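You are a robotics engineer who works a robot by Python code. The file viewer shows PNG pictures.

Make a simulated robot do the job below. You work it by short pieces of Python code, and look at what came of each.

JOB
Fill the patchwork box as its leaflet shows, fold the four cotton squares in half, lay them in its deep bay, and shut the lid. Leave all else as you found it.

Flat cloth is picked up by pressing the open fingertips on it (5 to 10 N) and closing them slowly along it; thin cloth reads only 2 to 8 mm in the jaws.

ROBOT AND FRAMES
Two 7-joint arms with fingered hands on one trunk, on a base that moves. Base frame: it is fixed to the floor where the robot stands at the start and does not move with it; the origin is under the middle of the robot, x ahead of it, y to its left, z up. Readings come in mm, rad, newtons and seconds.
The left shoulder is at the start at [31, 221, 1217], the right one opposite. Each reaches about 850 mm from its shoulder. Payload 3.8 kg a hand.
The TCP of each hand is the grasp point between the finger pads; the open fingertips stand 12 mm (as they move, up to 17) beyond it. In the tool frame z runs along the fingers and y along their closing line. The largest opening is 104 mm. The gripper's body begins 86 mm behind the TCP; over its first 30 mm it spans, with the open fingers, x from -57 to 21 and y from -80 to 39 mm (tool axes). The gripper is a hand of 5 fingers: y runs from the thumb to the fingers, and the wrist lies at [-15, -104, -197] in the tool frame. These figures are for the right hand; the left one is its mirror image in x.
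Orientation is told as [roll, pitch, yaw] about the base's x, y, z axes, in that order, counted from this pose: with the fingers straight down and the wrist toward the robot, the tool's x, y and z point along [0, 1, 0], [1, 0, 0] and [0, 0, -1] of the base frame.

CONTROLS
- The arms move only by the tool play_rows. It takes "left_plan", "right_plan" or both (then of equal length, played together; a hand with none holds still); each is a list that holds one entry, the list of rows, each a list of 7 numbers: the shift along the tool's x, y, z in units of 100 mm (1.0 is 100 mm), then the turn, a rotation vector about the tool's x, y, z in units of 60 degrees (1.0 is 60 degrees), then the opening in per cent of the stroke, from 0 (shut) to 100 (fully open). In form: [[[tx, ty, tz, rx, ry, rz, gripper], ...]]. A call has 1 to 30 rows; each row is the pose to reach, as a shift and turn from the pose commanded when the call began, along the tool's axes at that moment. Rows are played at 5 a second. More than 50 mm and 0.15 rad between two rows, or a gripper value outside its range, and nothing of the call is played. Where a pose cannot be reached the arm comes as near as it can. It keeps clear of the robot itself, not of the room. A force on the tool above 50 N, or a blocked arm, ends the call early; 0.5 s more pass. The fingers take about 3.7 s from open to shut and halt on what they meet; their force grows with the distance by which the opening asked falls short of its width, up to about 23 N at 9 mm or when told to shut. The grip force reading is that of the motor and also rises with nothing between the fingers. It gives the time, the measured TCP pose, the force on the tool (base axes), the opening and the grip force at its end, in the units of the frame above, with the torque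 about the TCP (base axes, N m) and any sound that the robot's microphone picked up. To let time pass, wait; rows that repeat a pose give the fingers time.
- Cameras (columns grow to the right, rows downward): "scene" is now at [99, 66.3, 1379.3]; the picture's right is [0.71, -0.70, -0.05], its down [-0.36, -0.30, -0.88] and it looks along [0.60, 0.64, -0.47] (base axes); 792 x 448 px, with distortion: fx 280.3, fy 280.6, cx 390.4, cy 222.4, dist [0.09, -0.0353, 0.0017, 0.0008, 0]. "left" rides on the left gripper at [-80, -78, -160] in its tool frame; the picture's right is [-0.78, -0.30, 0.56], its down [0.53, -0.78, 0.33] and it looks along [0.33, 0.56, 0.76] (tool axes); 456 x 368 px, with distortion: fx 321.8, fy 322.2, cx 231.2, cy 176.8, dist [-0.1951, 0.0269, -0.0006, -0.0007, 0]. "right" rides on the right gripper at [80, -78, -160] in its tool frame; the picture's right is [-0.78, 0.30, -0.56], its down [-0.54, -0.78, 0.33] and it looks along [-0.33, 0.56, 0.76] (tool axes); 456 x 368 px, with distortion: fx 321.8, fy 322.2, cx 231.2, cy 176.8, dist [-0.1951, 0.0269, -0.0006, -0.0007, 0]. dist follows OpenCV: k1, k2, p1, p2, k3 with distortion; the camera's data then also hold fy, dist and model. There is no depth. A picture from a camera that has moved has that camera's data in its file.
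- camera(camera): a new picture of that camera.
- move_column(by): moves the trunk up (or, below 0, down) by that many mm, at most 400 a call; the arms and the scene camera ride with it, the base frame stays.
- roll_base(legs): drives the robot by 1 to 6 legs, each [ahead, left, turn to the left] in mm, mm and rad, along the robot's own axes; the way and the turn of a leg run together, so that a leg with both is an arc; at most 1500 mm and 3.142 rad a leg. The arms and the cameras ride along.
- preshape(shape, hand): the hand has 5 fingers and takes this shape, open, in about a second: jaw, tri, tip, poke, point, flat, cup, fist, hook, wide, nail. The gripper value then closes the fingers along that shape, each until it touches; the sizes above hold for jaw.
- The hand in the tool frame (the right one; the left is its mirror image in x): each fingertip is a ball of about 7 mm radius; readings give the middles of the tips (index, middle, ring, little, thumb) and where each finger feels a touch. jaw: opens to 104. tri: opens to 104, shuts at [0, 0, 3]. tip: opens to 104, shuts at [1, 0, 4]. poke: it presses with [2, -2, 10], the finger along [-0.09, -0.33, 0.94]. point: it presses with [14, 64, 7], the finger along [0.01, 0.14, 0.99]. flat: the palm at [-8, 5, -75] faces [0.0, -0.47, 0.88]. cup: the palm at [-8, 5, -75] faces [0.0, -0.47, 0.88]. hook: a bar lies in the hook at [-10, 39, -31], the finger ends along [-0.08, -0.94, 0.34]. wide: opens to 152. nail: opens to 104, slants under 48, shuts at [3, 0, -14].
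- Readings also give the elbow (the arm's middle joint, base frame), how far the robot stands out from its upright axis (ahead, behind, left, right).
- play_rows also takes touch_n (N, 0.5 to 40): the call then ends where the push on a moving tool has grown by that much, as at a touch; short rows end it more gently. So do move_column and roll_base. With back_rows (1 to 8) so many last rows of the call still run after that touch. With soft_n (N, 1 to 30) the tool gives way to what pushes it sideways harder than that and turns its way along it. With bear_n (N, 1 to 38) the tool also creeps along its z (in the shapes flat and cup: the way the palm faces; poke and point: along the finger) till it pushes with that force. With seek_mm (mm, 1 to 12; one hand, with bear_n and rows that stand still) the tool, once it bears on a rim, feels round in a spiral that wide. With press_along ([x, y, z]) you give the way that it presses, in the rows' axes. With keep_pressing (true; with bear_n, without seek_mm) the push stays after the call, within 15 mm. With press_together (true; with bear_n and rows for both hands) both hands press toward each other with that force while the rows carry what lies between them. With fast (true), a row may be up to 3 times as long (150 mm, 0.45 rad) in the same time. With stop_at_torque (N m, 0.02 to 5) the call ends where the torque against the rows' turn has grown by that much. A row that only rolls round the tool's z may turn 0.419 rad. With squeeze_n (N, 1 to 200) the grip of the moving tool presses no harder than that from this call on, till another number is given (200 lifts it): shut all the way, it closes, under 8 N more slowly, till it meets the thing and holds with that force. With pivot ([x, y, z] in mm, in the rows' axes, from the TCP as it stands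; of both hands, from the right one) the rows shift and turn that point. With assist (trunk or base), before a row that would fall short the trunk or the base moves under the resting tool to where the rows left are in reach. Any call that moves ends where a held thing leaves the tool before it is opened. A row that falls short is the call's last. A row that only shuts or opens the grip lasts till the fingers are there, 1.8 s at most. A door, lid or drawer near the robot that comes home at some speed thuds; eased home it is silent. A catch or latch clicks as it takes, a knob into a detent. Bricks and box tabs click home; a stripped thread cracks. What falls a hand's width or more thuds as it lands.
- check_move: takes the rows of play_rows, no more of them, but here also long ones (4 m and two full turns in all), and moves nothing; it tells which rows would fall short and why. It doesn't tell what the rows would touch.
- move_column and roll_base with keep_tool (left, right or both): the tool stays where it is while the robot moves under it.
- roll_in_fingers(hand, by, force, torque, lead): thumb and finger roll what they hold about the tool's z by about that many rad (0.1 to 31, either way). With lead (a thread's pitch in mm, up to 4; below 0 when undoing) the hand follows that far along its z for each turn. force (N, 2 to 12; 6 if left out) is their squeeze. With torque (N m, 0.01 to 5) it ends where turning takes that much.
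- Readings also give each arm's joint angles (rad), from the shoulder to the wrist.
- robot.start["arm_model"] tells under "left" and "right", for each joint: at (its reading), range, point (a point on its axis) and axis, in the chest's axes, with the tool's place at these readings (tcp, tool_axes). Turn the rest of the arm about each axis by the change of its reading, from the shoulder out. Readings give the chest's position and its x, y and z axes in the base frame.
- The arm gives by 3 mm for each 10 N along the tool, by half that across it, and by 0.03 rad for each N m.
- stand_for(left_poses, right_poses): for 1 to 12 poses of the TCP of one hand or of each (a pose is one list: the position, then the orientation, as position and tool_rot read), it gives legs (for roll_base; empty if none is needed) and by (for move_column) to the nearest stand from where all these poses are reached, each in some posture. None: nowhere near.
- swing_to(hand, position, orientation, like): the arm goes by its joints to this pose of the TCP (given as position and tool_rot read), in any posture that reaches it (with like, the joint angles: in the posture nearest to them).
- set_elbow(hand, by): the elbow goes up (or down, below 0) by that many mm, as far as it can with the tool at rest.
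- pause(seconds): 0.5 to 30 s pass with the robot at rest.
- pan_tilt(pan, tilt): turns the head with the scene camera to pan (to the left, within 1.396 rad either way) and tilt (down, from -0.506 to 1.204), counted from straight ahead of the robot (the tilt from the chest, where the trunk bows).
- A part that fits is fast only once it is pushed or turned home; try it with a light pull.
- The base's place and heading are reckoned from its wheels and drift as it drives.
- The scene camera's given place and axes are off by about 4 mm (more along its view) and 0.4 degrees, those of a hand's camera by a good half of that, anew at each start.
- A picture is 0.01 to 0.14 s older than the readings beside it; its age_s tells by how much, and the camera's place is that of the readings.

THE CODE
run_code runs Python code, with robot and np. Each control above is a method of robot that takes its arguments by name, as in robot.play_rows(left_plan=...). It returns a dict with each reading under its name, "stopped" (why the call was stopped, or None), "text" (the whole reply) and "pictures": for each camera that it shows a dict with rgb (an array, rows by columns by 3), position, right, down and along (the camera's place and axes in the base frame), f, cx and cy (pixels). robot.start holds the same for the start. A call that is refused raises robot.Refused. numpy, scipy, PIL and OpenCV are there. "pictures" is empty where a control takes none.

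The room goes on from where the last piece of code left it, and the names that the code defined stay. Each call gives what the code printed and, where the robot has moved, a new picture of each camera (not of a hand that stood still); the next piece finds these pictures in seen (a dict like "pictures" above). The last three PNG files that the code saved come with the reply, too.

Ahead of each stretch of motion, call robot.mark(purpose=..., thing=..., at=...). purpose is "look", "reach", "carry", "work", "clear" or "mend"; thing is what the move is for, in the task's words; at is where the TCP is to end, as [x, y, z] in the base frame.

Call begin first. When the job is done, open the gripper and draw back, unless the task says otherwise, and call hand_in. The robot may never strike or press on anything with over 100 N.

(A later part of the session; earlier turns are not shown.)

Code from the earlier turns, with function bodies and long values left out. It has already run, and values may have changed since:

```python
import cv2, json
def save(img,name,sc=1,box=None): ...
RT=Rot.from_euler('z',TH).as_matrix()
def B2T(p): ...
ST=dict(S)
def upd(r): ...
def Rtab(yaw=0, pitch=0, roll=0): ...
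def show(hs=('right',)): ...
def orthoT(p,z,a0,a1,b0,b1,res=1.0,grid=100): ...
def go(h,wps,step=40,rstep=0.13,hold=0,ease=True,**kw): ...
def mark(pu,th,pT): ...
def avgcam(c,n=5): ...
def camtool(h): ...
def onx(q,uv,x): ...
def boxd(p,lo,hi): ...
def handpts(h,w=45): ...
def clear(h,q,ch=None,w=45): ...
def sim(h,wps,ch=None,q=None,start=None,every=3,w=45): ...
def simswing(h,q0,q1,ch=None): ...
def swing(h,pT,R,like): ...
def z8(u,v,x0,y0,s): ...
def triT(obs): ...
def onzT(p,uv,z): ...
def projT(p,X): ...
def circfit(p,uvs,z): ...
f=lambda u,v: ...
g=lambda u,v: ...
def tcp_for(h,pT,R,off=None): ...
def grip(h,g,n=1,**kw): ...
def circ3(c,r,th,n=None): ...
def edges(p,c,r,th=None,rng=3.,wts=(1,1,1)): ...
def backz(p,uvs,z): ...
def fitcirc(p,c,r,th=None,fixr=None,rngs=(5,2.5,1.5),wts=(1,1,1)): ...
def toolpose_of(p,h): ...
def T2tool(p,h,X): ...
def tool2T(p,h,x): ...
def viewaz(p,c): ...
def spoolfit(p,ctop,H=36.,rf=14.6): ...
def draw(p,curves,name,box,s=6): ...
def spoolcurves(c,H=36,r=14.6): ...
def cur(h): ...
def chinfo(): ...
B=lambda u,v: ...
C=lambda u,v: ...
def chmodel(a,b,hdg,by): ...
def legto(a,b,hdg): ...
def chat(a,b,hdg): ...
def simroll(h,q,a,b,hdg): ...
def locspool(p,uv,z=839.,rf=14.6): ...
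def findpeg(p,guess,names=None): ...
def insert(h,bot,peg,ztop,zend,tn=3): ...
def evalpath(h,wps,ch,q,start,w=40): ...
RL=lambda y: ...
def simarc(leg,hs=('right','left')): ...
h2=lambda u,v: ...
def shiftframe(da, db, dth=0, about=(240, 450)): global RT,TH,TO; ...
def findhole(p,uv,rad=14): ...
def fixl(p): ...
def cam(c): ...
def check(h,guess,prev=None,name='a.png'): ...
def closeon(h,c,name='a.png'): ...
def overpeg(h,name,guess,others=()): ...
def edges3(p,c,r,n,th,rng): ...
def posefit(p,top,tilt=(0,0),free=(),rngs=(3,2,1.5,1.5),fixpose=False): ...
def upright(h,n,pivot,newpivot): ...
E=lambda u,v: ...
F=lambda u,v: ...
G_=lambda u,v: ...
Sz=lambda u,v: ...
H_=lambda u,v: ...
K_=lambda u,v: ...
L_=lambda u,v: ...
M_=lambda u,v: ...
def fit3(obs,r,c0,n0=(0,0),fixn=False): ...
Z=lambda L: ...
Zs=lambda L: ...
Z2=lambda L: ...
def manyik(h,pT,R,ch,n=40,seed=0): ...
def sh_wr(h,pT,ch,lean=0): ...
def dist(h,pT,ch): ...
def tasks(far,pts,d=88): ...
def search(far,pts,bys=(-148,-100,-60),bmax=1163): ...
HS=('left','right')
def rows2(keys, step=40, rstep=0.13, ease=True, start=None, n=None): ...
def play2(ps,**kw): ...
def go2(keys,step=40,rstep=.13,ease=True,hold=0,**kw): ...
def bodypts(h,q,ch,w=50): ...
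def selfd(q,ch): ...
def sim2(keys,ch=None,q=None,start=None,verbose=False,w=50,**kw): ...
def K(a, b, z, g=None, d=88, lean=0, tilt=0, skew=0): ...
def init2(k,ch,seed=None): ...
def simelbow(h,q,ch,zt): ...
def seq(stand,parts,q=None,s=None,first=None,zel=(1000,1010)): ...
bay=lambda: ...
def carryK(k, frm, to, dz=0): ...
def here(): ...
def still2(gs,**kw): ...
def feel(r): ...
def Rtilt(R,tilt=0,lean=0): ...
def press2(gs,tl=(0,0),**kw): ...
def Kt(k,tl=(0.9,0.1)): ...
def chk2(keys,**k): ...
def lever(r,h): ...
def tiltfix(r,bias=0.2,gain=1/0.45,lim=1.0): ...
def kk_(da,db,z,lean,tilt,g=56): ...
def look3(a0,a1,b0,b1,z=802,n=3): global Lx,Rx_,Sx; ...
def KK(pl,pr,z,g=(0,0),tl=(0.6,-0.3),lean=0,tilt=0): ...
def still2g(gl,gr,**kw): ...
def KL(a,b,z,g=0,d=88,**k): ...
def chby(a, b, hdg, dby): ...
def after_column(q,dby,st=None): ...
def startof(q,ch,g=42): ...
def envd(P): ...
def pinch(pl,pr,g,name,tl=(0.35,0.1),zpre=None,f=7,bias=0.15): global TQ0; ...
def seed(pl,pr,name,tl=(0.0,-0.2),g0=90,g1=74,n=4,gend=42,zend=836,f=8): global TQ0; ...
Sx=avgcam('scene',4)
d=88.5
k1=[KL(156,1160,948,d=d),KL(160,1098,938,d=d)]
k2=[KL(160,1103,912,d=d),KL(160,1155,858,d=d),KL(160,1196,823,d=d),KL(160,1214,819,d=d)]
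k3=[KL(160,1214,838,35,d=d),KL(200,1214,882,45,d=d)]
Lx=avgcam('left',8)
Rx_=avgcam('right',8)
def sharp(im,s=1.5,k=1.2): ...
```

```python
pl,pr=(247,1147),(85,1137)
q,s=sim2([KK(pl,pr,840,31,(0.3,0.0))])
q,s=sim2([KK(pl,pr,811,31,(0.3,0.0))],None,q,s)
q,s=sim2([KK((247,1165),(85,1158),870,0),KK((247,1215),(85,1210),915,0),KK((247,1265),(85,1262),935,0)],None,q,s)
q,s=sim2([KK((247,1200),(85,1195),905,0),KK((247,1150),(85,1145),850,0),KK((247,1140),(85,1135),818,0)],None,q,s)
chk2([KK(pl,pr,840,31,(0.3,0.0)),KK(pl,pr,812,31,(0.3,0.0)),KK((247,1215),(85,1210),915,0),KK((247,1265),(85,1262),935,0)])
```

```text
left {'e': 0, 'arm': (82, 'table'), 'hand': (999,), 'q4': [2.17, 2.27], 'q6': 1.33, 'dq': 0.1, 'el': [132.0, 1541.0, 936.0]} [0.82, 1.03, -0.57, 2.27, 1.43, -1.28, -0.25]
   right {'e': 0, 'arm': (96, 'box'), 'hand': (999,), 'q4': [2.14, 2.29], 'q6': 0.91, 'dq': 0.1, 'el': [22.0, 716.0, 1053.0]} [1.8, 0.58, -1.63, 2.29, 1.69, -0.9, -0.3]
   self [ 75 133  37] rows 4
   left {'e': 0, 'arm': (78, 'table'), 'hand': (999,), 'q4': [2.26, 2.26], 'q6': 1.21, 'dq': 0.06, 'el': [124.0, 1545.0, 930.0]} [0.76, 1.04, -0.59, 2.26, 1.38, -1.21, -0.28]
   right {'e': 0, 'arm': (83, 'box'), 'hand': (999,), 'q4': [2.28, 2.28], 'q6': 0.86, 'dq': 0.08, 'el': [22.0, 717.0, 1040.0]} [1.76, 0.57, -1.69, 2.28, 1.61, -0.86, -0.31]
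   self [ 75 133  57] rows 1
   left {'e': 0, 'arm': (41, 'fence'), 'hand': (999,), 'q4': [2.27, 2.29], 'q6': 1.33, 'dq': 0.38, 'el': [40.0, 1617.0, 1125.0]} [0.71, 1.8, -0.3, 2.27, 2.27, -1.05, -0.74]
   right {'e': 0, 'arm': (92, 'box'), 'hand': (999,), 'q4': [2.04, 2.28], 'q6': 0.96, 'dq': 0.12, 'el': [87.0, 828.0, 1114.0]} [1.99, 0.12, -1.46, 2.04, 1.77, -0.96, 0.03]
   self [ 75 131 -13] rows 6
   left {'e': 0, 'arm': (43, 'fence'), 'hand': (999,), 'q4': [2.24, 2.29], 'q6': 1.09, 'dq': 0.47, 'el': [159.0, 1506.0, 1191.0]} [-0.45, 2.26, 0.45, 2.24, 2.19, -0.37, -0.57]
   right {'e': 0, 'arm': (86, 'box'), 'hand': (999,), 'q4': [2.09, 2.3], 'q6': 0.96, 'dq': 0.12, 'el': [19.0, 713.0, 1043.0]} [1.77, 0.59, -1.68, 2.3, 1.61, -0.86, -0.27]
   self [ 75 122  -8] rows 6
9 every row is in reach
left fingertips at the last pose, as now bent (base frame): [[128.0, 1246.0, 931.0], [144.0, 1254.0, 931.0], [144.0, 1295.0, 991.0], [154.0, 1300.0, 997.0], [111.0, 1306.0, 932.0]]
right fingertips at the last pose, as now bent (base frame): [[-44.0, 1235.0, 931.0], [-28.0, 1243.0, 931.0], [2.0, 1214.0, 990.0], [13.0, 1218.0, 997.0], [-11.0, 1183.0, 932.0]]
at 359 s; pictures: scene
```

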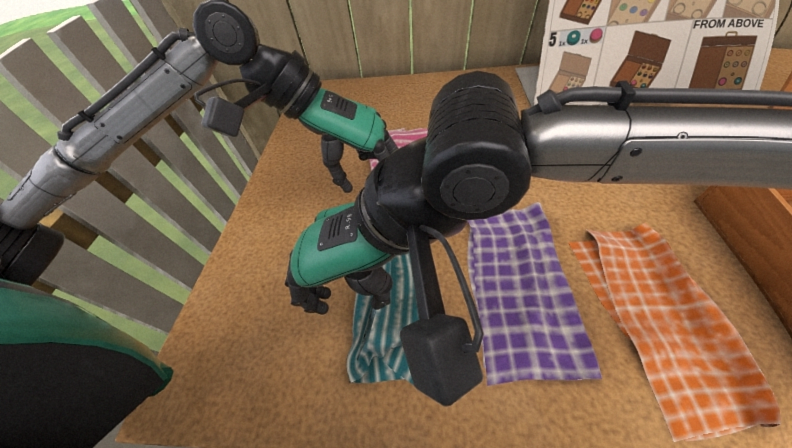

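```python
def trial(stand,dby,parts,verbose=False):
    q={h:np.array(ST[h+'_joint angles']) for h in HS}
    if dby: q=after_column(q,dby)
    ch=chby(*stand,dby); s=startof(q,ch,45); print('== stand',stand,dby,'start',[B2T(s[h][0]).round().tolist() for h in HS])
    for nm,keys in parts:
        print(nm); q,s=sim2(keys,ch,q,s)
    return q,s
parts=[('reach',[KK(pl,pr,840,31,(0.3,0.0)),KK(pl,pr,811,31,(0.3,0.0))]),
('lift',[KK((247,1165),(85,1158),870,0),KK((247,1215),(85,1210),915,0),KK((247,1265),(85,1262),935,0)]),
('lay',[KK((247,1200),(85,1195),905,0),KK((247,1150),(85,1145),850,0),KK((247,1140),(85,1135),818,0)]),
('repinch',[KK((247,1180),(85,1175),860,0),KK((247,1240),(85,1240),840,0),KK((247,1240),(85,1240),811,0)]),
('lift2',[KK((247,1200),(85,1200),880,0),KK((247,1150),(85,1150),1010,0)])]
for stand,dby in [((-245,1130,-15),0),((-245,1130,-15),45),((-225,1130,-15),45),((-245,1150,-10),45)]:
    trial(stand,dby,parts)
```

```text
== stand (-245, 1130, -15) 0 start [[232.0, 1208.0, 882.0], [55.0, 1200.0, 882.0]]
reach
   left {'e': 0, 'arm': (58, 'table'), 'hand': (999,), 'q4': [2.04, 2.12], 'q6': 1.38, 'dq': 0.11, 'el': [69.0, 1511.0, 924.0]} [0.85, 0.96, -0.6, 2.04, 1.45, -1.28, -0.48]
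   right {'e': 0, 'arm': (81, 'box'), 'hand': (999,), 'q4': [2.09, 2.11], 'q6': 0.94, 'dq': 0.12, 'el': [8.0, 721.0, 1036.0]} [1.74, 0.48, -1.66, 2.09, 1.67, -0.88, -0.36]
   self [ 75 127  49] rows 4
lift
   left {'e': 0, 'arm': (64, 'table'), 'hand': (999,), 'q4': [2.02, 2.06], 'q6': 1.48, 'dq': 0.11, 'el': [33.0, 1572.0, 1001.0]} [0.83, 1.29, -0.25, 2.02, 1.92, -1.47, -0.66]
   right {'e': 0, 'arm': (90, 'box'), 'hand': (999,), 'q4': [1.83, 2.1], 'q6': 0.98, 'dq': 0.12, 'el': [56.0, 832.0, 1106.0]} [1.97, 0.06, -1.47, 1.83, 1.79, -0.98, -0.08]
   self [ 75 128  32] rows 6
lay
   left {'e': 0, 'arm': (56, 'table'), 'hand': (999,), 'q4': [2.03, 2.06], 'q6': 1.47, 'dq': 0.1, 'el': [75.0, 1505.0, 923.0]} [0.89, 0.93, -0.62, 2.03, 1.47, -1.31, -0.49]
   right {'e': 0, 'arm': (85, 'box'), 'hand': (999,), 'q4': [1.89, 2.11], 'q6': 0.98, 'dq': 0.11, 'el': [5.0, 717.0, 1040.0]} [1.75, 0.49, -1.65, 2.11, 1.66, -0.88, -0.32]
   self [ 75 125  39] rows 6
repinch
   left {'e': 0, 'arm': (64, 'table'), 'hand': (999,), 'q4': [2.04, 2.06], 'q6': 1.36, 'dq': 0.1, 'el': [23.0, 1570.0, 974.0]} [0.62, 1.25, -0.4, 2.04, 1.75, -1.21, -0.79]
   right {'e': 0, 'arm': (91, 'box'), 'hand': (999,), 'q4': [1.91, 2.1], 'q6': 0.92, 'dq': 0.11, 'el': [54.0, 811.0, 1045.0]} [1.78, 0.13, -1.69, 1.91, 1.54, -0.81, -0.07]
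   self [ 75 127  43] rows 6
lift2
   left {'e': 0, 'arm': (94, 'fence'), 'hand': (999,), 'q4': [1.92, 2.06], 'q6': 1.69, 'dq': 0.12, 'el': [135.0, 1469.0, 989.0]} [1.35, 0.83, -0.53, 1.92, 1.72, -1.69, -0.31]
   right {'e': 0, 'arm': (112, 'box'), 'hand': (999,), 'q4': [1.94, 2.04], 'q6': 1.16, 'dq': 0.08, 'el': [13.0, 738.0, 1122.0]} [2.02, 0.41, -1.3, 1.99, 2.01, -1.16, -0.2]
   self [ 75 117  47] rows 7
== stand (-245, 1130, -15) 45 start [[232.0, 1208.0, 930.0], [55.0, 1200.0, 929.0]]
reach
   left {'e': 0, 'arm': (91, 'table'), 'hand': (999,), 'q4': [1.94, 2.06], 'q6': 1.37, 'dq': 0.09, 'el': [51.0, 1507.0, 959.0]} [0.76, 0.91, -0.67, 1.94, 1.4, -1.2, -0.57]
   right {'e': 0, 'arm': (114, 'box'), 'hand': (999,), 'q4': [2.0, 2.06], 'q6': 0.91, 'dq': 0.1, 'el': [-6.0, 730.0, 1067.0]} [1.63, 0.46, -1.75, 2.0, 1.63, -0.81, -0.45]
   self [ 75 123  64] rows 5
lift
   left {'e': 0, 'arm': (83, 'fence'), 'hand': (999,), 'q4': [1.96, 2.01], 'q6': 1.38, 'dq': 0.11, 'el': [17.0, 1575.0, 1042.0]} [0.72, 1.28, -0.34, 1.99, 1.86, -1.37, -0.74]
   right {'e': 0, 'arm': (122, 'box'), 'hand': (999,), 'q4': [1.82, 2.02], 'q6': 0.92, 'dq': 0.11, 'el': [44.0, 833.0, 1131.0]} [1.84, 0.07, -1.56, 1.82, 1.73, -0.92, -0.13]
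   self [ 75 125  35] rows 6
lay
   left {'e': 0, 'arm': (89, 'table'), 'hand': (999,), 'q4': [1.93, 2.01], 'q6': 1.38, 'dq': 0.1, 'el': [57.0, 1501.0, 958.0]} [0.78, 0.89, -0.67, 1.93, 1.41, -1.23, -0.58]
   right {'e': 0, 'arm': (118, 'box'), 'hand': (999,), 'q4': [1.86, 2.03], 'q6': 0.92, 'dq': 0.11, 'el': [-9.0, 725.0, 1070.0]} [1.64, 0.47, -1.74, 2.02, 1.62, -0.8, -0.41]
   self [ 75 121  43] rows 6
repinch
   left {'e': 0, 'arm': (95, 'fence'), 'hand': (999,), 'q4': [1.94, 1.99], 'q6': 1.28, 'dq': 0.1, 'el': [13.0, 1562.0, 1001.0]} [0.57, 1.17, -0.5, 1.94, 1.68, -1.16, -0.86]
   right {'e': 0, 'arm': (122, 'table'), 'hand': (999,), 'q4': [1.83, 2.03], 'q6': 0.85, 'dq': 0.11, 'el': [37.0, 817.0, 1069.0]} [1.64, 0.12, -1.77, 1.83, 1.49, -0.75, -0.15]
   self [ 75 124  44] rows 6
lift2
   left {'e': 0, 'arm': (101, 'fence'), 'hand': (999,), 'q4': [1.92, 1.99], 'q6': 1.6, 'dq': 0.11, 'el': [109.0, 1480.0, 1019.0]} [1.19, 0.85, -0.56, 1.92, 1.66, -1.6, -0.39]
   right {'e': 0, 'arm': (137, 'box'), 'hand': (999,), 'q4': [1.87, 2.02], 'q6': 1.08, 'dq': 0.08, 'el': [-2.0, 736.0, 1153.0]} [1.91, 0.43, -1.41, 2.01, 1.94, -1.08, -0.26]
   self [ 75 119  48] rows 7
== stand (-225, 1130, -15) 45 start [[252.0, 1208.0, 930.0], [75.0, 1200.0, 929.0]]
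reach
   left {'e': 0, 'arm': (96, 'table'), 'hand': (999,), 'q4': [2.02, 2.08], 'q6': 1.36, 'dq': 0.1, 'el': [63.0, 1517.0, 962.0]} [0.72, 0.95, -0.66, 2.02, 1.39, -1.18, -0.52]
   right {'e': 0, 'arm': (114, 'box'), 'hand': (999,), 'q4': [2.07, 2.11], 'q6': 0.9, 'dq': 0.08, 'el': [11.0, 725.0, 1070.0]} [1.64, 0.48, -1.77, 2.07, 1.58, -0.79, -0.38]
   self [ 75 126  60] rows 5
lift
   left {'e': 0, 'arm': (70, 'fence'), 'hand': (999,), 'q4': [2.04, 2.09], 'q6': 1.32, 'dq': 0.13, 'el': [21.0, 1588.0, 1063.0]} [0.62, 1.38, -0.29, 2.07, 1.92, -1.29, -0.74]
   right {'e': 0, 'arm': (123, 'box'), 'hand': (999,), 'q4': [1.88, 2.1], 'q6': 0.91, 'dq': 0.12, 'el': [63.0, 830.0, 1134.0]} [1.85, 0.08, -1.56, 1.88, 1.69, -0.91, -0.06]
   self [ 75 128  36] rows 6
lay
   left {'e': 0, 'arm': (81, 'fence'), 'hand': (999,), 'q4': [2.01, 2.09], 'q6': 1.33, 'dq': 0.12, 'el': [69.0, 1510.0, 960.0]} [0.74, 0.93, -0.66, 2.01, 1.4, -1.21, -0.54]
   right {'e': 0, 'arm': (117, 'box'), 'hand': (999,), 'q4': [1.93, 2.11], 'q6': 0.9, 'dq': 0.11, 'el': [8.0, 720.0, 1073.0]} [1.65, 0.5, -1.76, 2.1, 1.56, -0.78, -0.34]
   self [ 75 124  44] rows 6
repinch
   left {'e': 0, 'arm': (84, 'fence'), 'hand': (999,), 'q4': [2.02, 2.07], 'q6': 1.25, 'dq': 0.1, 'el': [23.0, 1573.0, 1013.0]} [0.5, 1.23, -0.47, 2.02, 1.69, -1.11, -0.84]
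   right {'e': 0, 'arm': (122, 'table'), 'hand': (999,), 'q4': [1.9, 2.1], 'q6': 0.83, 'dq': 0.11, 'el': [57.0, 814.0, 1070.0]} [1.65, 0.13, -1.78, 1.9, 1.43, -0.75, -0.06]
   self [ 75 127  45] rows 6
lift2
   left {'e': 0, 'arm': (90, 'fence'), 'hand': (999,), 'q4': [2.0, 2.07], 'q6': 1.59, 'dq': 0.12, 'el': [123.0, 1488.0, 1018.0]} [1.16, 0.88, -0.54, 2.0, 1.67, -1.59, -0.35]
   right {'e': 0, 'arm': (138, 'box'), 'hand': (999,), 'q4': [1.94, 2.1], 'q6': 1.07, 'dq': 0.09, 'el': [14.0, 731.0, 1155.0]} [1.91, 0.45, -1.4, 2.08, 1.93, -1.07, -0.2]
   self [ 75 121  49] rows 7
== stand (-245, 1150, -10) 45 start [[223.0, 1270.0, 930.0], [48.0, 1246.0, 929.0]]
reach
   left {'e': 0, 'arm': (76, 'table'), 'hand': (999,), 'q4': [1.84, 2.06], 'q6': 1.4, 'dq': 0.12, 'el': [51.0, 1503.0, 944.0]} [0.88, 0.73, -0.78, 1.84, 1.33, -1.26, -0.56]
   right {'e': 0, 'arm': (115, 'box'), 'hand': (999,), 'q4': [2.08, 2.14], 'q6': 0.92, 'dq': 0.11, 'el': [-3.0, 729.0, 1069.0]} [1.62, 0.64, -1.75, 2.1, 1.6, -0.8, -0.44]
   self [ 74 106  60] rows 6
lift
   left {'e': 0, 'arm': (83, 'table'), 'hand': (999,), 'q4': [1.86, 1.93], 'q6': 1.49, 'dq': 0.08, 'el': [30.0, 1570.0, 1005.0]} [0.94, 1.02, -0.5, 1.93, 1.71, -1.49, -0.67]
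   right {'e': 0, 'arm': (124, 'box'), 'hand': (999,), 'q4': [1.94, 2.13], 'q6': 0.91, 'dq': 0.12, 'el': [57.0, 831.0, 1132.0]} [1.84, 0.24, -1.57, 1.94, 1.7, -0.91, -0.08]
   self [ 75 107  54] rows 6
lay
   left {'e': 0, 'arm': (76, 'table'), 'hand': (999,), 'q4': [1.83, 1.93], 'q6': 1.47, 'dq': 0.08, 'el': [56.0, 1497.0, 945.0]} [0.91, 0.71, -0.79, 1.83, 1.35, -1.27, -0.58]
   right {'e': 0, 'arm': (119, 'box'), 'hand': (999,), 'q4': [1.99, 2.14], 'q6': 0.91, 'dq': 0.11, 'el': [-6.0, 725.0, 1072.0]} [1.63, 0.66, -1.74, 2.12, 1.59, -0.8, -0.4]
   self [ 75 104  61] rows 6
repinch
   left {'e': 0, 'arm': (83, 'table'), 'hand': (999,), 'q4': [1.85, 1.91], 'q6': 1.34, 'dq': 0.08, 'el': [15.0, 1560.0, 968.0]} [0.76, 0.96, -0.64, 1.87, 1.55, -1.26, -0.81]
   right {'e': 0, 'arm': (122, 'table'), 'hand': (999,), 'q4': [1.95, 2.13], 'q6': 0.84, 'dq': 0.11, 'el': [49.0, 815.0, 1069.0]} [1.64, 0.29, -1.77, 1.95, 1.43, -0.75, -0.1]
   self [ 75 106  62] rows 6
lift2
   left {'e': 0, 'arm': (103, 'fence'), 'hand': (999,), 'q4': [1.82, 1.91], 'q6': 1.61, 'dq': 0.09, 'el': [108.0, 1479.0, 1018.0]} [1.28, 0.66, -0.67, 1.82, 1.58, -1.61, -0.4]
   right {'e': 0, 'arm': (137, 'box'), 'hand': (999,), 'q4': [1.99, 2.13], 'q6': 1.08, 'dq': 0.09, 'el': [1.0, 735.0, 1153.0]} [1.91, 0.61, -1.41, 2.11, 1.96, -1.08, -0.25]
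   self [ 75 101  66] rows 7
at 359 s; pictures: none, as the robot has not moved
```

```python
mark('mend','teal cotton square',[166,1142,850])
upd(robot.move_column(by=45)); upd(robot.roll_base(legs=[legto(-235,1130,-15)])); show(HS)
q,s=sim2([KK(pl,pr,848,31,(0.3,0.0))])
go2([KK(pl,pr,848,31,(0.3,0.0))]); show(HS)
Lx=avgcam('left',6); Rx_=avgcam('right',6); Sx=avgcam('scene',3)
save(np.hstack([sharp(orthoT(p_,808,30,300,1070,1260,0.33,20),3) for p_ in (Rx_,Lx)]),'o.png')
save(np.hstack([sharp(Rx_['rgb']),sharp(Lx['rgb'])]),'h.png',2)
```

```text
stopped: None | t 361.9 | base (array([-234.99, 1130.72]), np.float64(-15.3)) | chest [-211.72 1125.41 1118.5 ] | travel [-193.0, 264.0]
left [ 243.4  1210.22  926.1 ] ypr [-87.29  -0.52   0.11] w 44.7 gf 0.1 F [0.1 0.5 0. ] elbow [  48.21 1541.2   995.2 ] q [0.73, 1.052, -0.34, 2.068, 1.635, -1.44, -0.543]
right [  67.09 1200.76  926.6 ] ypr [92.74 -0.46 -0.11] w 44.2 gf 0.2 F [0.75 0.23 0.6 ] elbow [  22.93  788.33 1024.1 ] q [1.417, 0.243, -1.279, 2.053, 1.463, -1.251, -0.155]
   left {'e': 0, 'arm': (84, 'table'), 'hand': (999,), 'q4': [2.0, 2.06], 'q6': 1.42, 'dq': 0.09, 'el': [60.0, 1502.0, 953.0]} [0.72, 0.87, -0.55, 2.0, 1.38, -1.33, -0.51]
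   right {'e': 0, 'arm': (48, 'box'), 'hand': (999,), 'q4': [2.06, 2.07], 'q6': 1.24, 'dq': 0.09, 'el': [-22.0, 735.0, 992.0]} [1.28, 0.47, -1.34, 2.07, 1.44, -1.17, -0.41]
   self [ 75 120  61] rows 4
stopped: None | t 363.1 | base (array([-234.95, 1130.82]), np.float64(-15.3)) | chest [-212.38 1125.14 1118.2 ] | travel [-193.0, 264.0]
left [ 245.79 1146.74  848.5 ] ypr [-86.37  -0.52  -0.17] w 30.9 gf 0.0 F [-0.2  0.3  0.3] elbow [  58.54 1501.83  953.1 ] q [0.721, 0.871, -0.543, 2.007, 1.384, -1.326, -0.506]
right [  84.47 1136.78  847.9 ] ypr [93.2  -0.17 -0.11] w 31.6 gf 0.0 F [0.58 0.08 0.5 ] elbow [-23.83 733.98 990.  ] q [1.269, 0.469, -1.335, 2.072, 1.433, -1.169, -0.405]
at 363 s; pictures: scene, right, left, o.png, h.png
```

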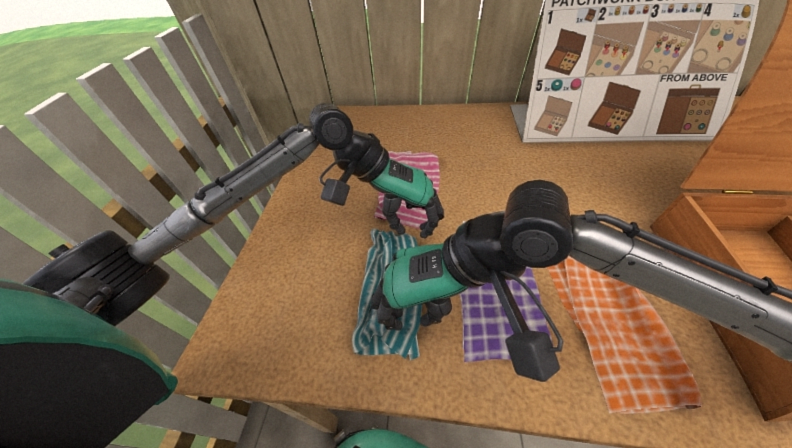

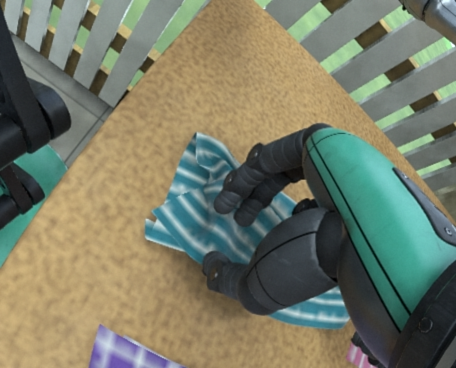

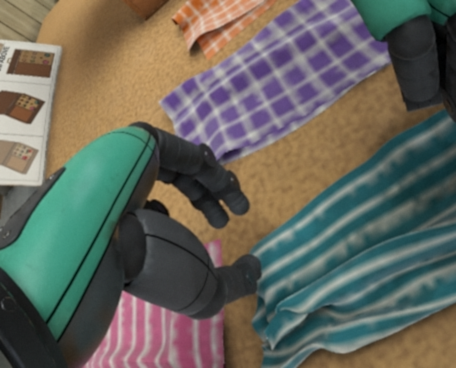

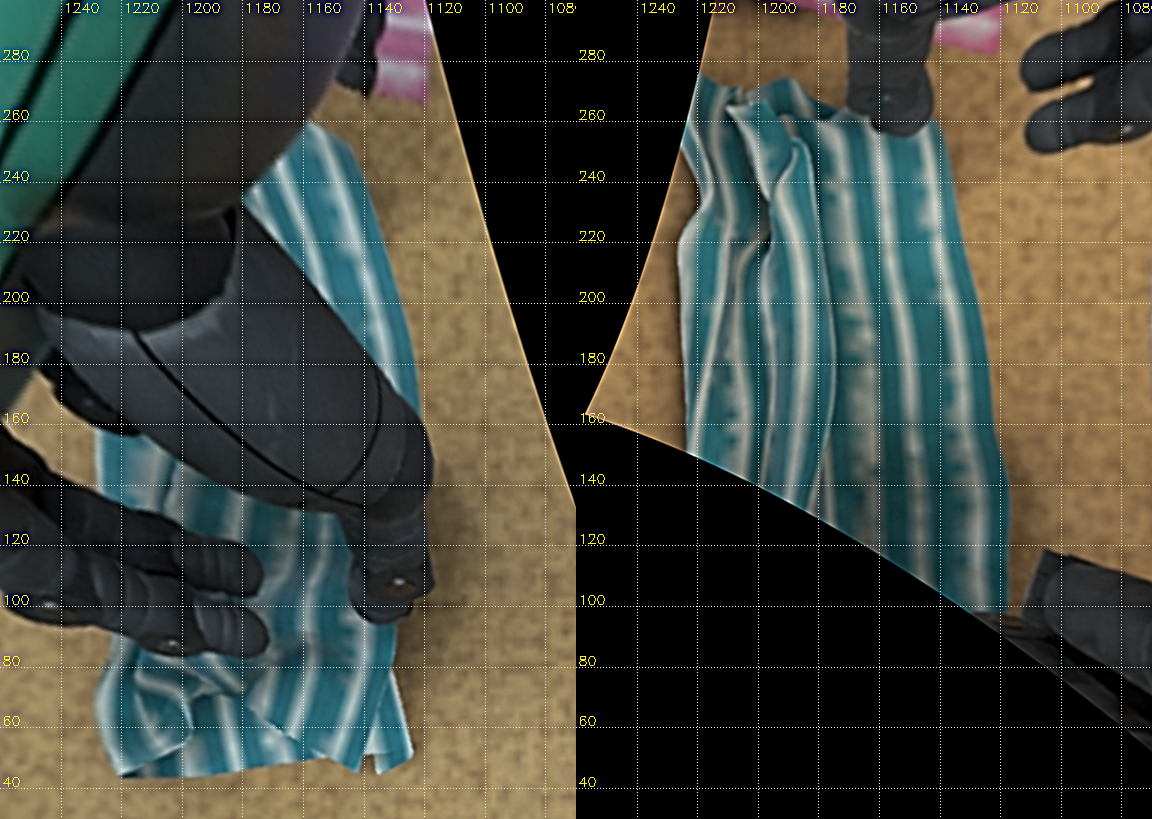

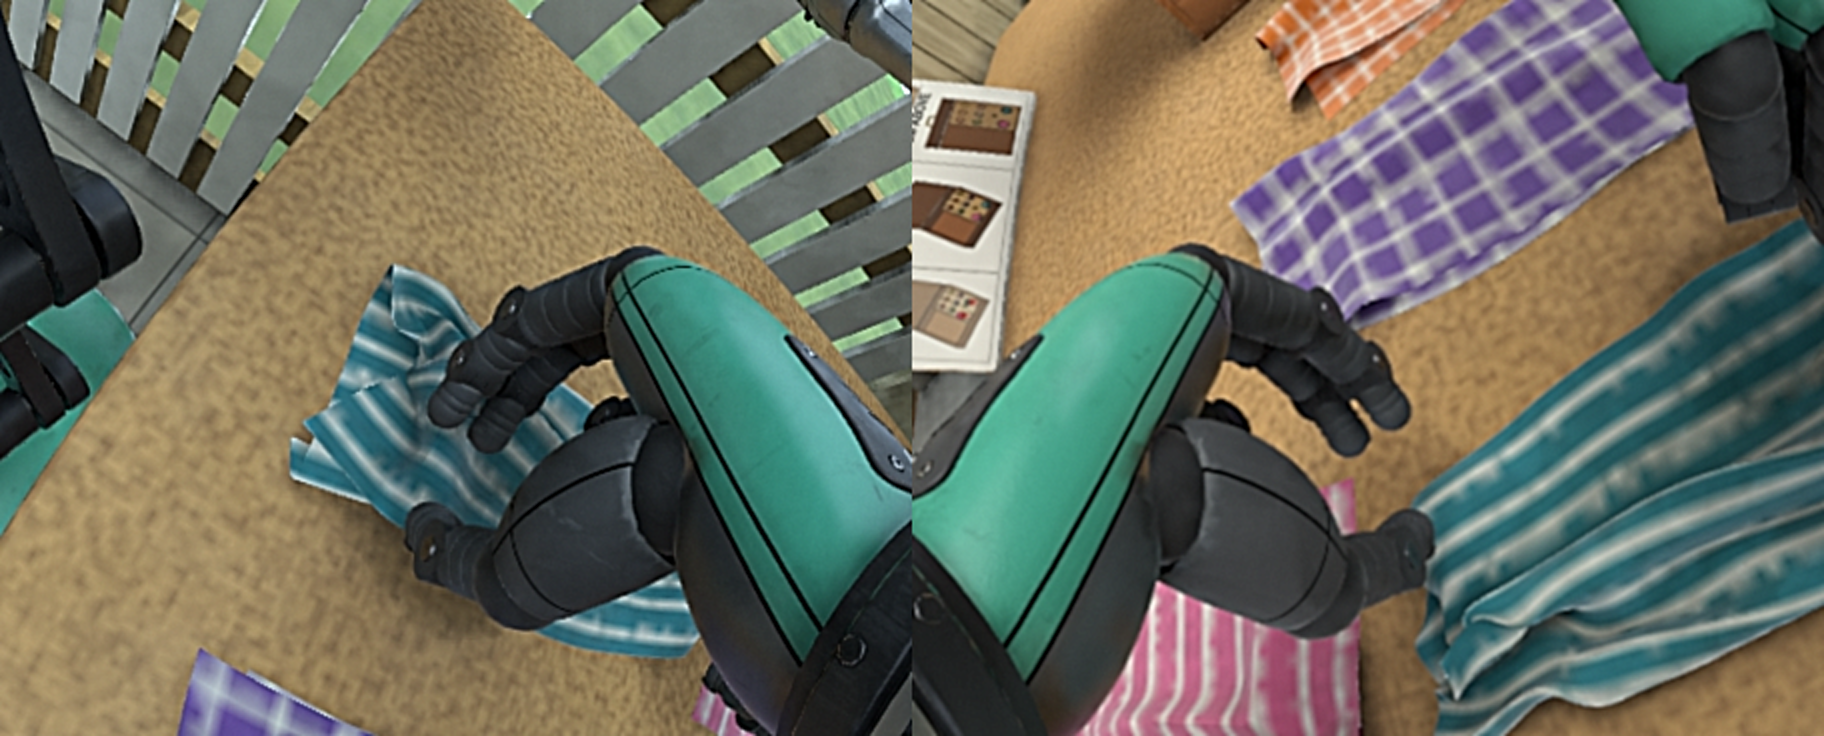

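```python
upd(robot.set_elbow(hand='right',by=55)); 
pl,pr=(239,1147),(88,1133)
q,s=sim2([KK(pl,pr,826,31,(0.3,0.0)),KK(pl,pr,810,31,(0.3,0.0))])
_mark=mark
def mark_mend(pu,th,pT): _mark('mend',th,pT)
mark=mark_mend
r=pinch(pl,pr,31,'teal cotton square',tl=(0.3,0.0),zpre=816,f=6,bias=0.0)
mark=_mark
Lx=avgcam('left',4); Rx_=avgcam('right',4)
save(np.hstack([sharp(Rx_['rgb'][120:340,90:330]),sharp(Lx['rgb'][120:340,150:390])]),'h.png',3.5)
```

```text
left {'e': 0, 'arm': (77, 'table'), 'hand': (999,), 'q4': [2.01, 2.01], 'q6': 1.24, 'dq': 0.09, 'el': [44.0, 1507.0, 944.0]} [0.63, 0.88, -0.57, 2.01, 1.32, -1.24, -0.51]
   right {'e': 0, 'arm': (75, 'box'), 'hand': (999,), 'q4': [2.01, 2.01], 'q6': 0.96, 'dq': 0.1, 'el': [-14.0, 727.0, 1025.0]} [1.43, 0.49, -1.58, 2.01, 1.53, -0.96, -0.5]
   self [ 72 121  82] rows 1
  left touch [] tq [0.1  0.01 0.02] tips [[-9.0, 22.8, 3.7], [9.0, 22.6, 4.1], [-0.3, -23.8, 2.8]]
  right touch [] tq [-0.03  0.07  0.03] tips [[8.8, 23.3, 4.2], [-8.1, 23.3, 3.4], [0.0, -24.0, 3.4]]
   left lever 33 of 23 F 4.5 w 32.6 -> tilt -0.42
   right lever 2 of 23 F 0.5 w 32.6 -> tilt -0.00
  left touch [[-13.0, 23.0, 11.0], None, None, None, None] tq [0.09 0.04 0.  ] tips [[-8.3, 22.0, 3.4], [9.0, 22.6, 4.1], [-0.3, -23.8, 2.8]]
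  right touch [None, None, None, None, [4.0, -28.0, 12.0]] tq [-0.07  0.05  0.03] tips [[8.8, 23.3, 4.2], [-8.9, 22.4, 3.2], [0.0, -24.0, 3.4]]
   left lever 26 of 24 F 5.1 w 33.5 -> tilt -0.29
   right lever -6 of 23 F 5.5 w 32.9 -> tilt 0.08
stopped: None | t 370.2 | base (array([-235.05, 1130.85]), np.float64(-15.3)) | chest [-214.54 1125.41 1118.8 ] | travel [-193.0, 264.0]
left [ 236.74 1146.67  810.7 ] ypr [-85.11   0.17   0.17] w 0.0 gf 23.2 F [-4.74  1.36  8.6 ] elbow [  45.53 1506.49  944.2 ] q [0.639, 0.878, -0.574, 2.012, 1.311, -1.246, -0.511]
right [  87.34 1133.82  809.3 ] ypr [95.09 -0.23 -0.29] w 2.7 gf 23.3 F [2.39 0.51 4.7 ] elbow [ -14.76  727.19 1021.9 ] q [1.415, 0.49, -1.574, 2.011, 1.52, -0.96, -0.494]
  left touch [] tq [-0.07  0.16 -0.05] tips [[-4.9, 5.4, 4.5], [9.5, -12.2, -3.2], [-0.1, -1.9, -0.1]]
  right touch [] tq [-0.04  0.09  0.05] tips [[8.8, 10.3, 2.6], [-10.4, 6.5, 1.8], [2.1, 4.7, 0.6]]
at 370 s; pictures: scene, right, left, h.png
```

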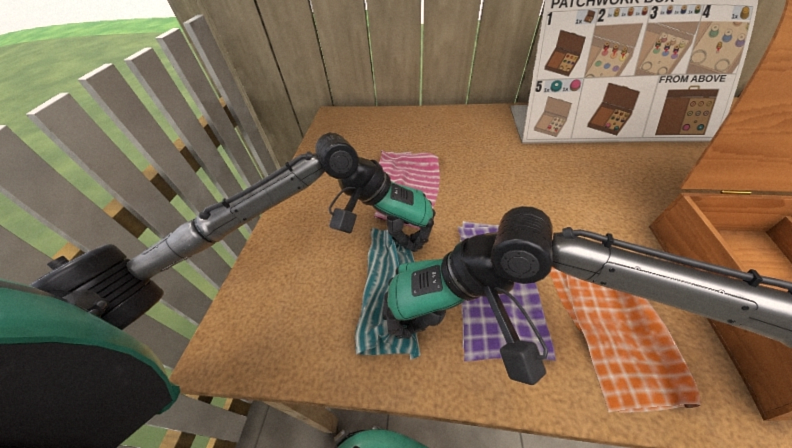

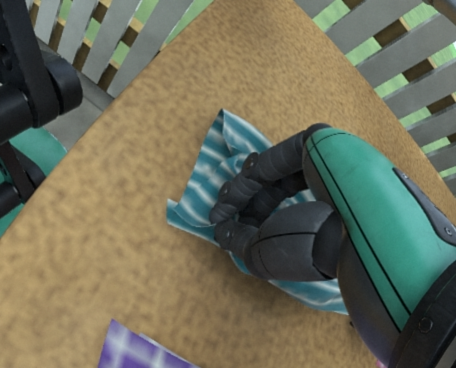

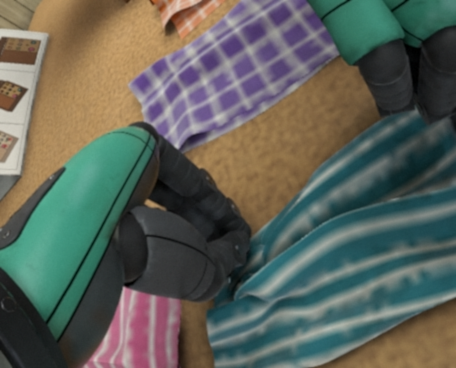

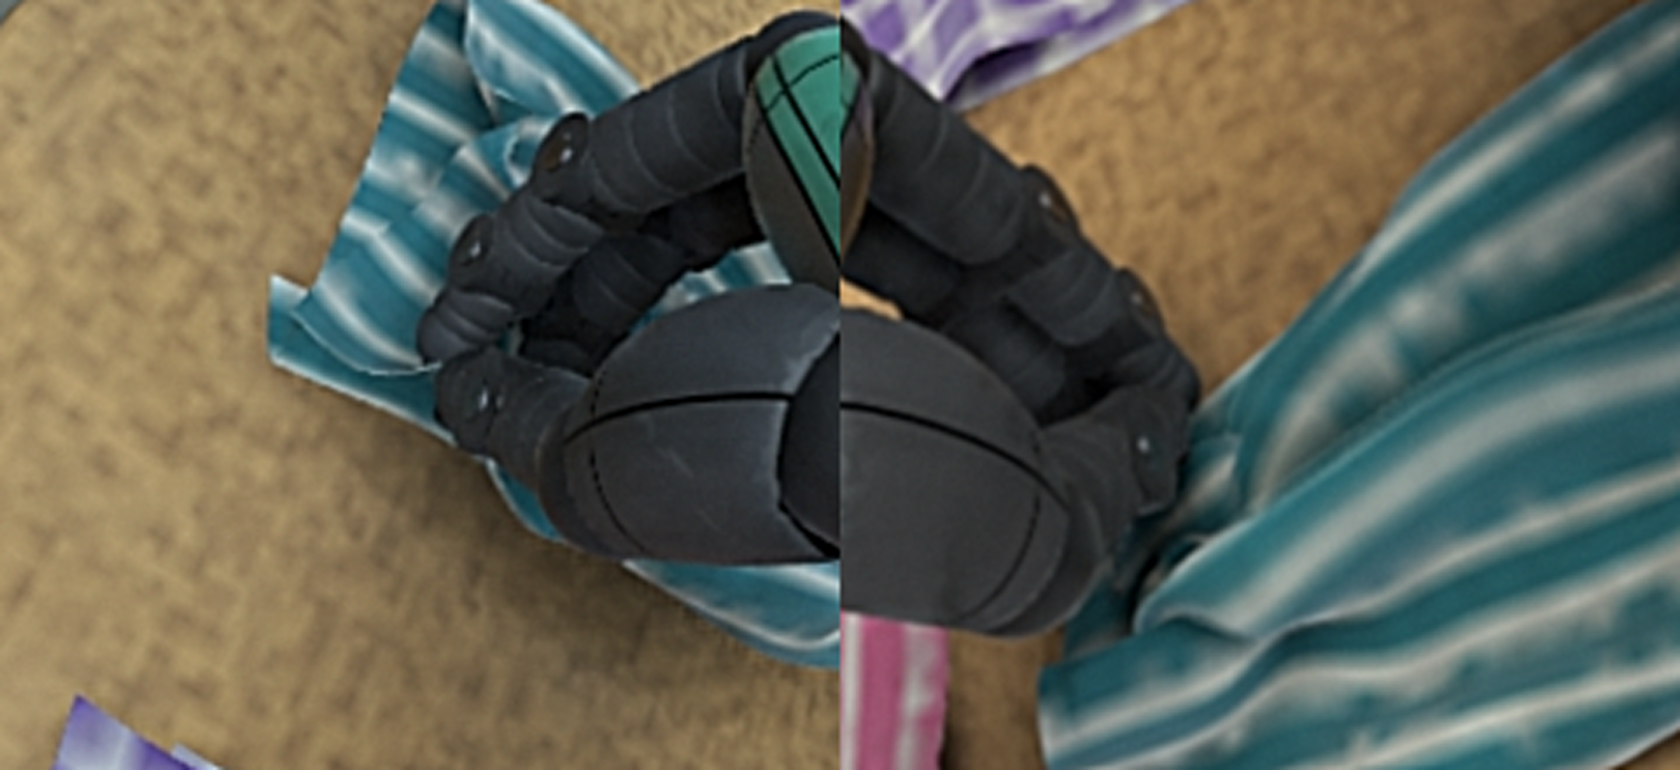

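```python
mark('mend','teal cotton square',[163,1145,835])
r=go2([KK((238,1149),(88,1136),835,0,(0.3,0.0))],step=10); show(HS); feel(r)
def hv(n=4,sc=3.2):
    global Lx,Rx_
    Lx=avgcam('left',n); Rx_=avgcam('right',n)
    save(np.hstack([sharp(Rx_['rgb'][90:368,90:350]),sharp(Lx['rgb'][90:368,170:456])]),'h.png',sc)
hv()
```

```text
STOPPED stopped in row 4 (left hand): the held thing left the tool; the commanded pose is now the measured one
stopped: stopped in row 4 (left hand): the held thing left the tool; the commanded pose is now the measured one | t 371.5 | base (array([-234.95, 1130.82]), np.float64(-15.3)) | chest [-212.81 1124.89 1118.9 ] | travel [-193.0, 263.0]
left [ 240.95 1148.9   829.3 ] ypr [-84.71   0.17   0.23] w 0.0 gf 23.3 F [-0.05  0.13  0.  ] elbow [  49.88 1506.49  949.9 ] q [0.668, 0.887, -0.553, 2.026, 1.333, -1.281, -0.485]
right [  88.11 1135.13  830.5 ] ypr [95.2   0.52  0.4 ] w 2.2 gf 23.1 F [0.67 0.04 0.6 ] elbow [  -9.59  729.13 1031.9 ] q [1.45, 0.478, -1.541, 2.023, 1.557, -1.005, -0.463]
  left touch [] tq [-0.03  0.    0.01] tips [[-1.3, 6.3, 4.3], [10.4, -12.8, -2.3], [-0.1, -1.9, -0.1]]
  right touch [] tq [-0.07  0.06  0.04] tips [[8.9, 12.6, 3.1], [-10.5, 2.9, -1.3], [2.1, 7.6, -1.0]]
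at 372 s; pictures: scene, right, left, h.png
```

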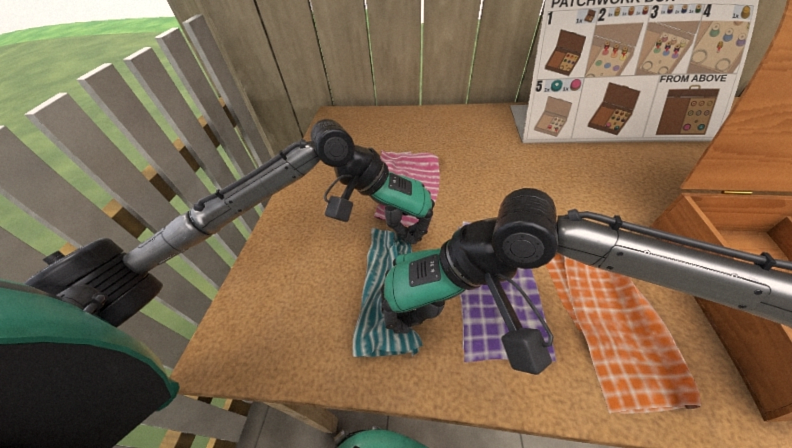

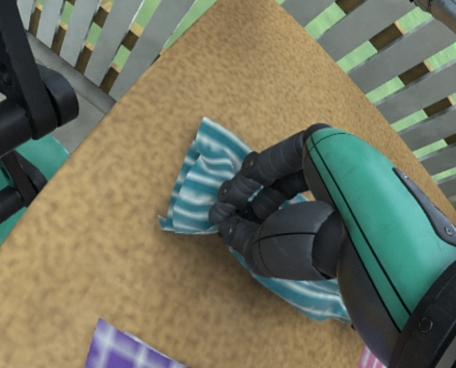

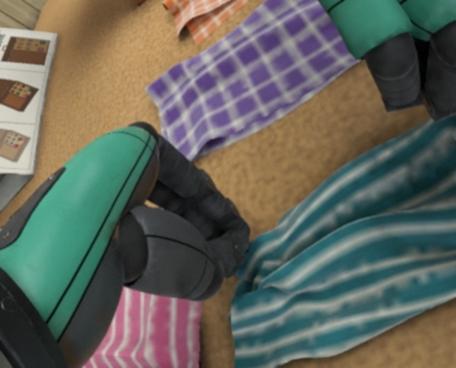

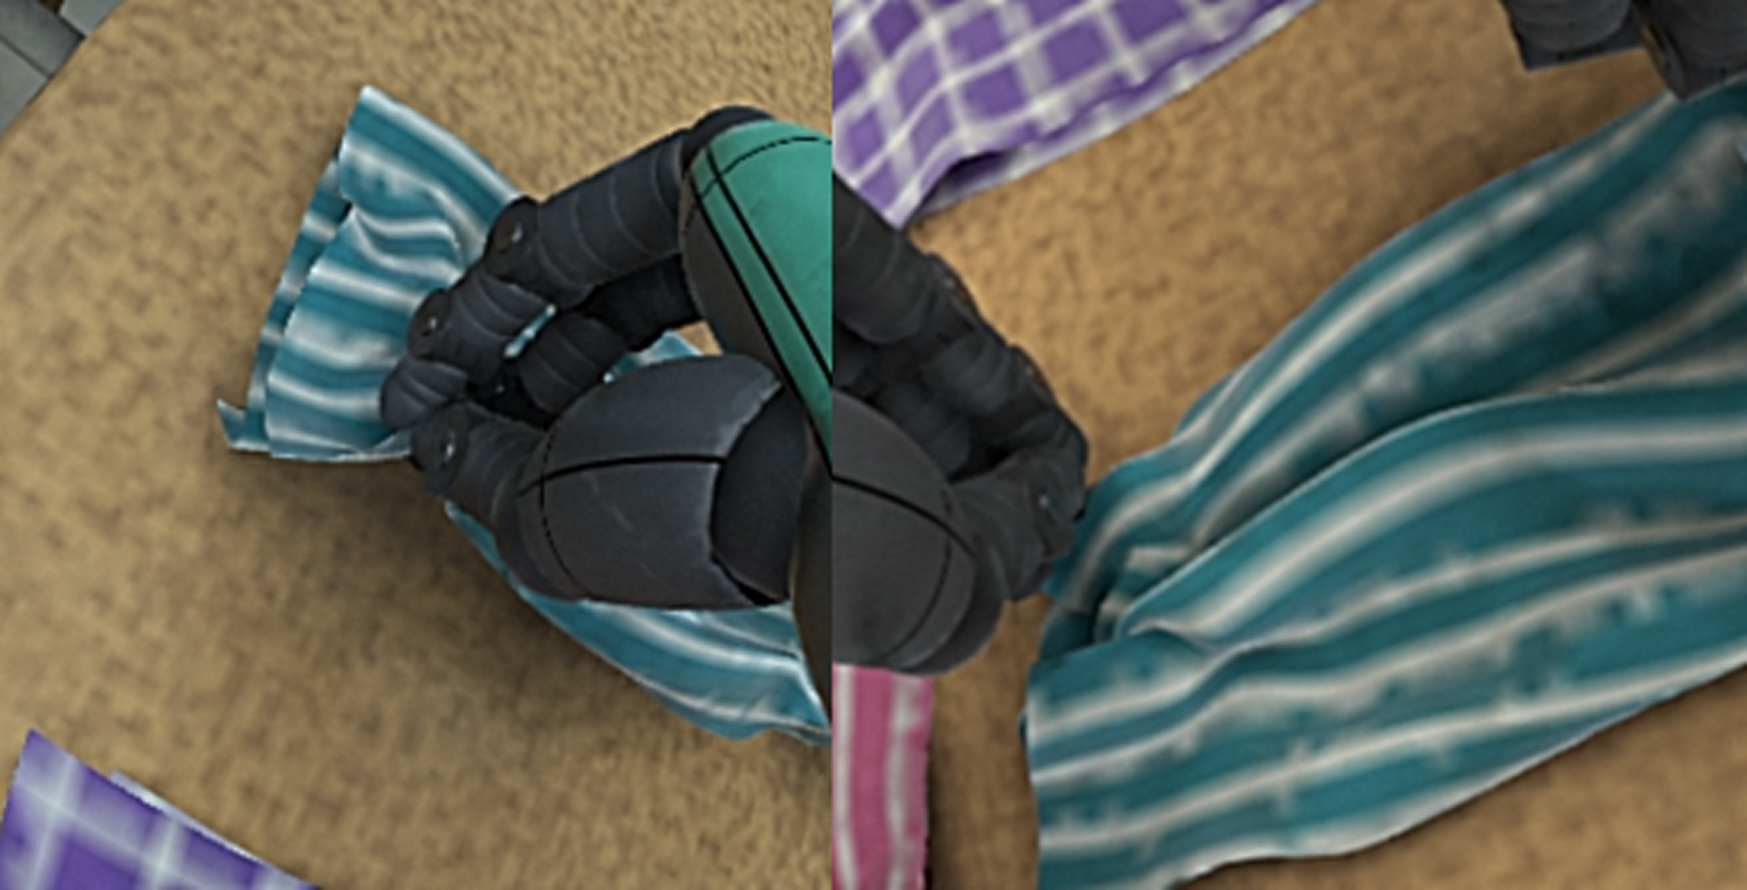

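```python
Sx=avgcam('scene',3)
save(np.hstack([sharp(orthoT(p_,810,30,300,1070,1260,0.33,20),3) for p_ in (Rx_,Lx,Sx)]),'o.png')
print(B2T(Lx['position']),B2T(Rx_['position']))
```

```text
[ 152.69 1217.94  989.16] [  16.3  1052.19  992.  ]
at 372 s; pictures: o.png
```

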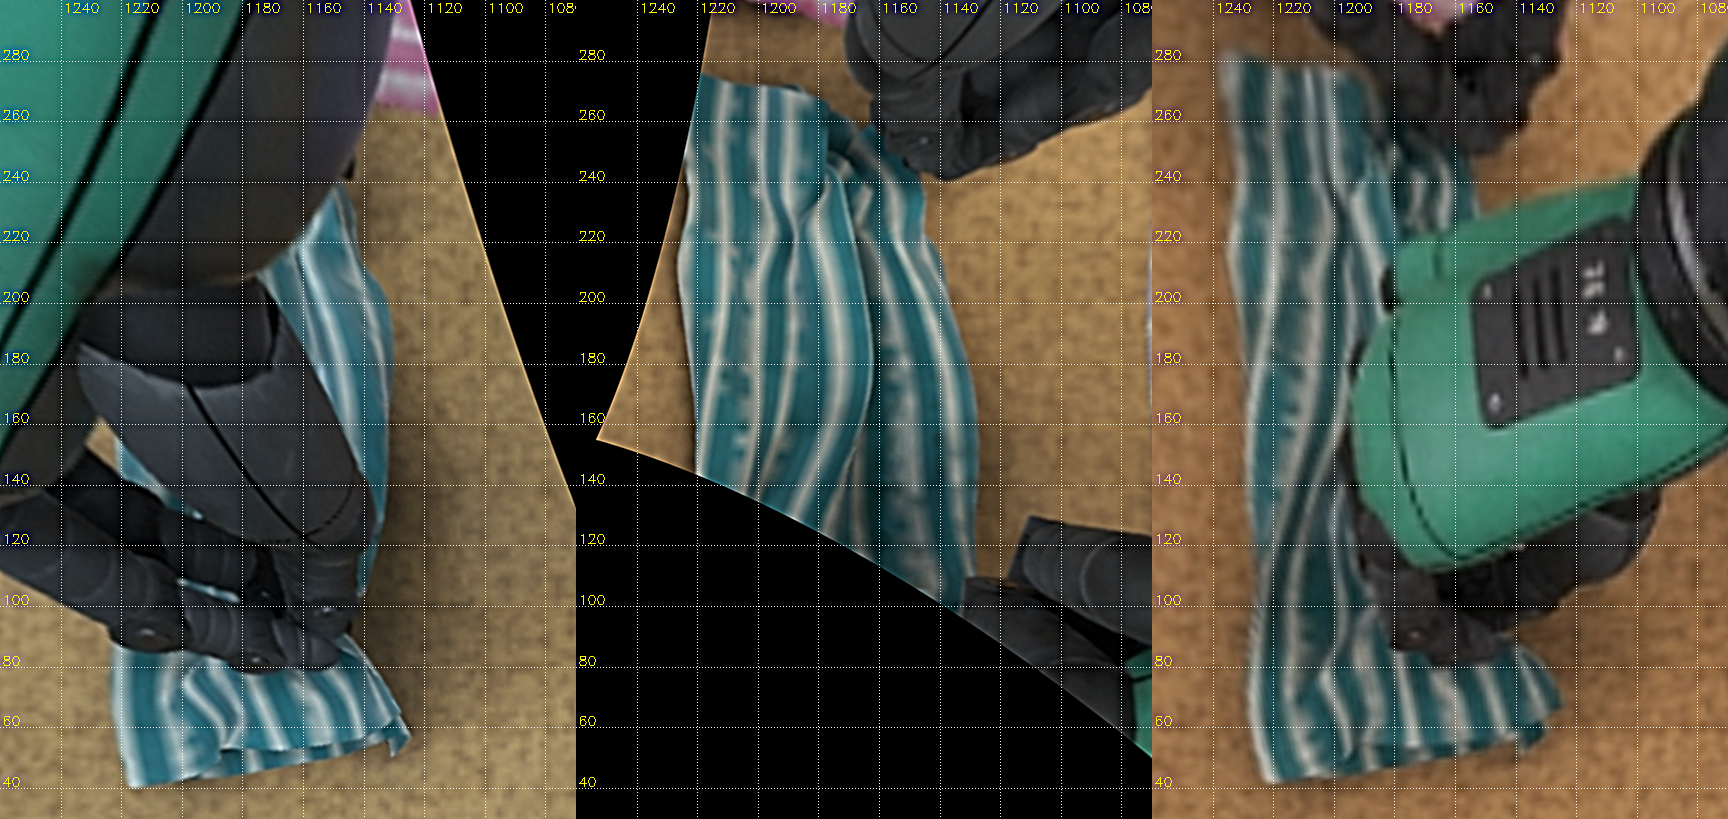

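```python
def L1(a,b,z,g,t=0,sk=4.0): return (np.array([a,b,z],float),Rtilt(Rtab(-90+sk),t),g)
keys=[{'left':L1(232,1136,833,25,-1.2)},{'left':L1(224,1132,826,31,-1.2)},{'left':L1(224,1133,816,31,-1.2)},{'left':L1(224,1150,815,31,-1.2)}]
q,s=sim2(keys,step=10)
mark('mend','teal cotton square',[224,1150,811])
r=go('left',[k['left'] for k in keys],step=9); 
TQ0={h:RT.T@np.array(ST[h+'_wrist_torque']) for h in HS}
r=grip('left',31,4,bear_n=6); feel(r); print(lever(r,'left')); show(HS); hv()
```

```text
left {'e': 0, 'arm': (74, 'table'), 'hand': (999,), 'q4': [2.03, 2.06], 'q6': 1.31, 'dq': 0.03, 'el': [42.0, 1512.0, 949.0]} [0.63, 0.91, -0.57, 2.06, 1.31, -1.26, -0.49]
   right {'e': 0, 'arm': (80, 'box'), 'hand': (999,), 'q4': [2.02, 2.02], 'q6': 1.01, 'dq': 0, 'el': [-9.0, 729.0, 1031.0]} [1.45, 0.48, -1.54, 2.02, 1.56, -1.01, -0.46]
   self [ 47 118  80] rows 7
  left touch [[-11.0, 22.0, 12.0], None, None, None, None] tq [-0.12  0.1   0.  ] tips [[-8.0, 21.8, 3.5], [8.4, 22.8, 3.5], [-0.6, -23.9, 3.3]]
  right touch [] tq [-0.08  0.07  0.04] tips [[8.9, 12.6, 3.1], [-10.5, 2.9, -1.3], [2.1, 7.6, -1.0]]
(np.float64(-17.27763013971638), np.float64(7.0), np.float64(-0.12094341097801466))
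stopped: None | t 375.0 | base (array([-234.95, 1130.82]), np.float64(-15.3)) | chest [-213.4  1125.03 1119.1 ] | travel [-193.0, 263.0]
left [ 223.9  1149.19  811.2 ] ypr [-85.97   0.8    0.23] w 32.3 gf 0.1 F [-0.38  0.38  7.  ] elbow [  40.52 1512.85  947.  ] q [0.618, 0.904, -0.571, 2.059, 1.311, -1.246, -0.497]
right [  87.67 1135.1   830.7 ] ypr [95.2  0.4  0.4] w 2.2 gf 23.5 F [0.75 0.23 0.4 ] elbow [  -9.81  729.11 1031.  ] q [1.45, 0.476, -1.541, 2.023, 1.557, -1.007, -0.464]
at 375 s; pictures: scene, left, h.png
```

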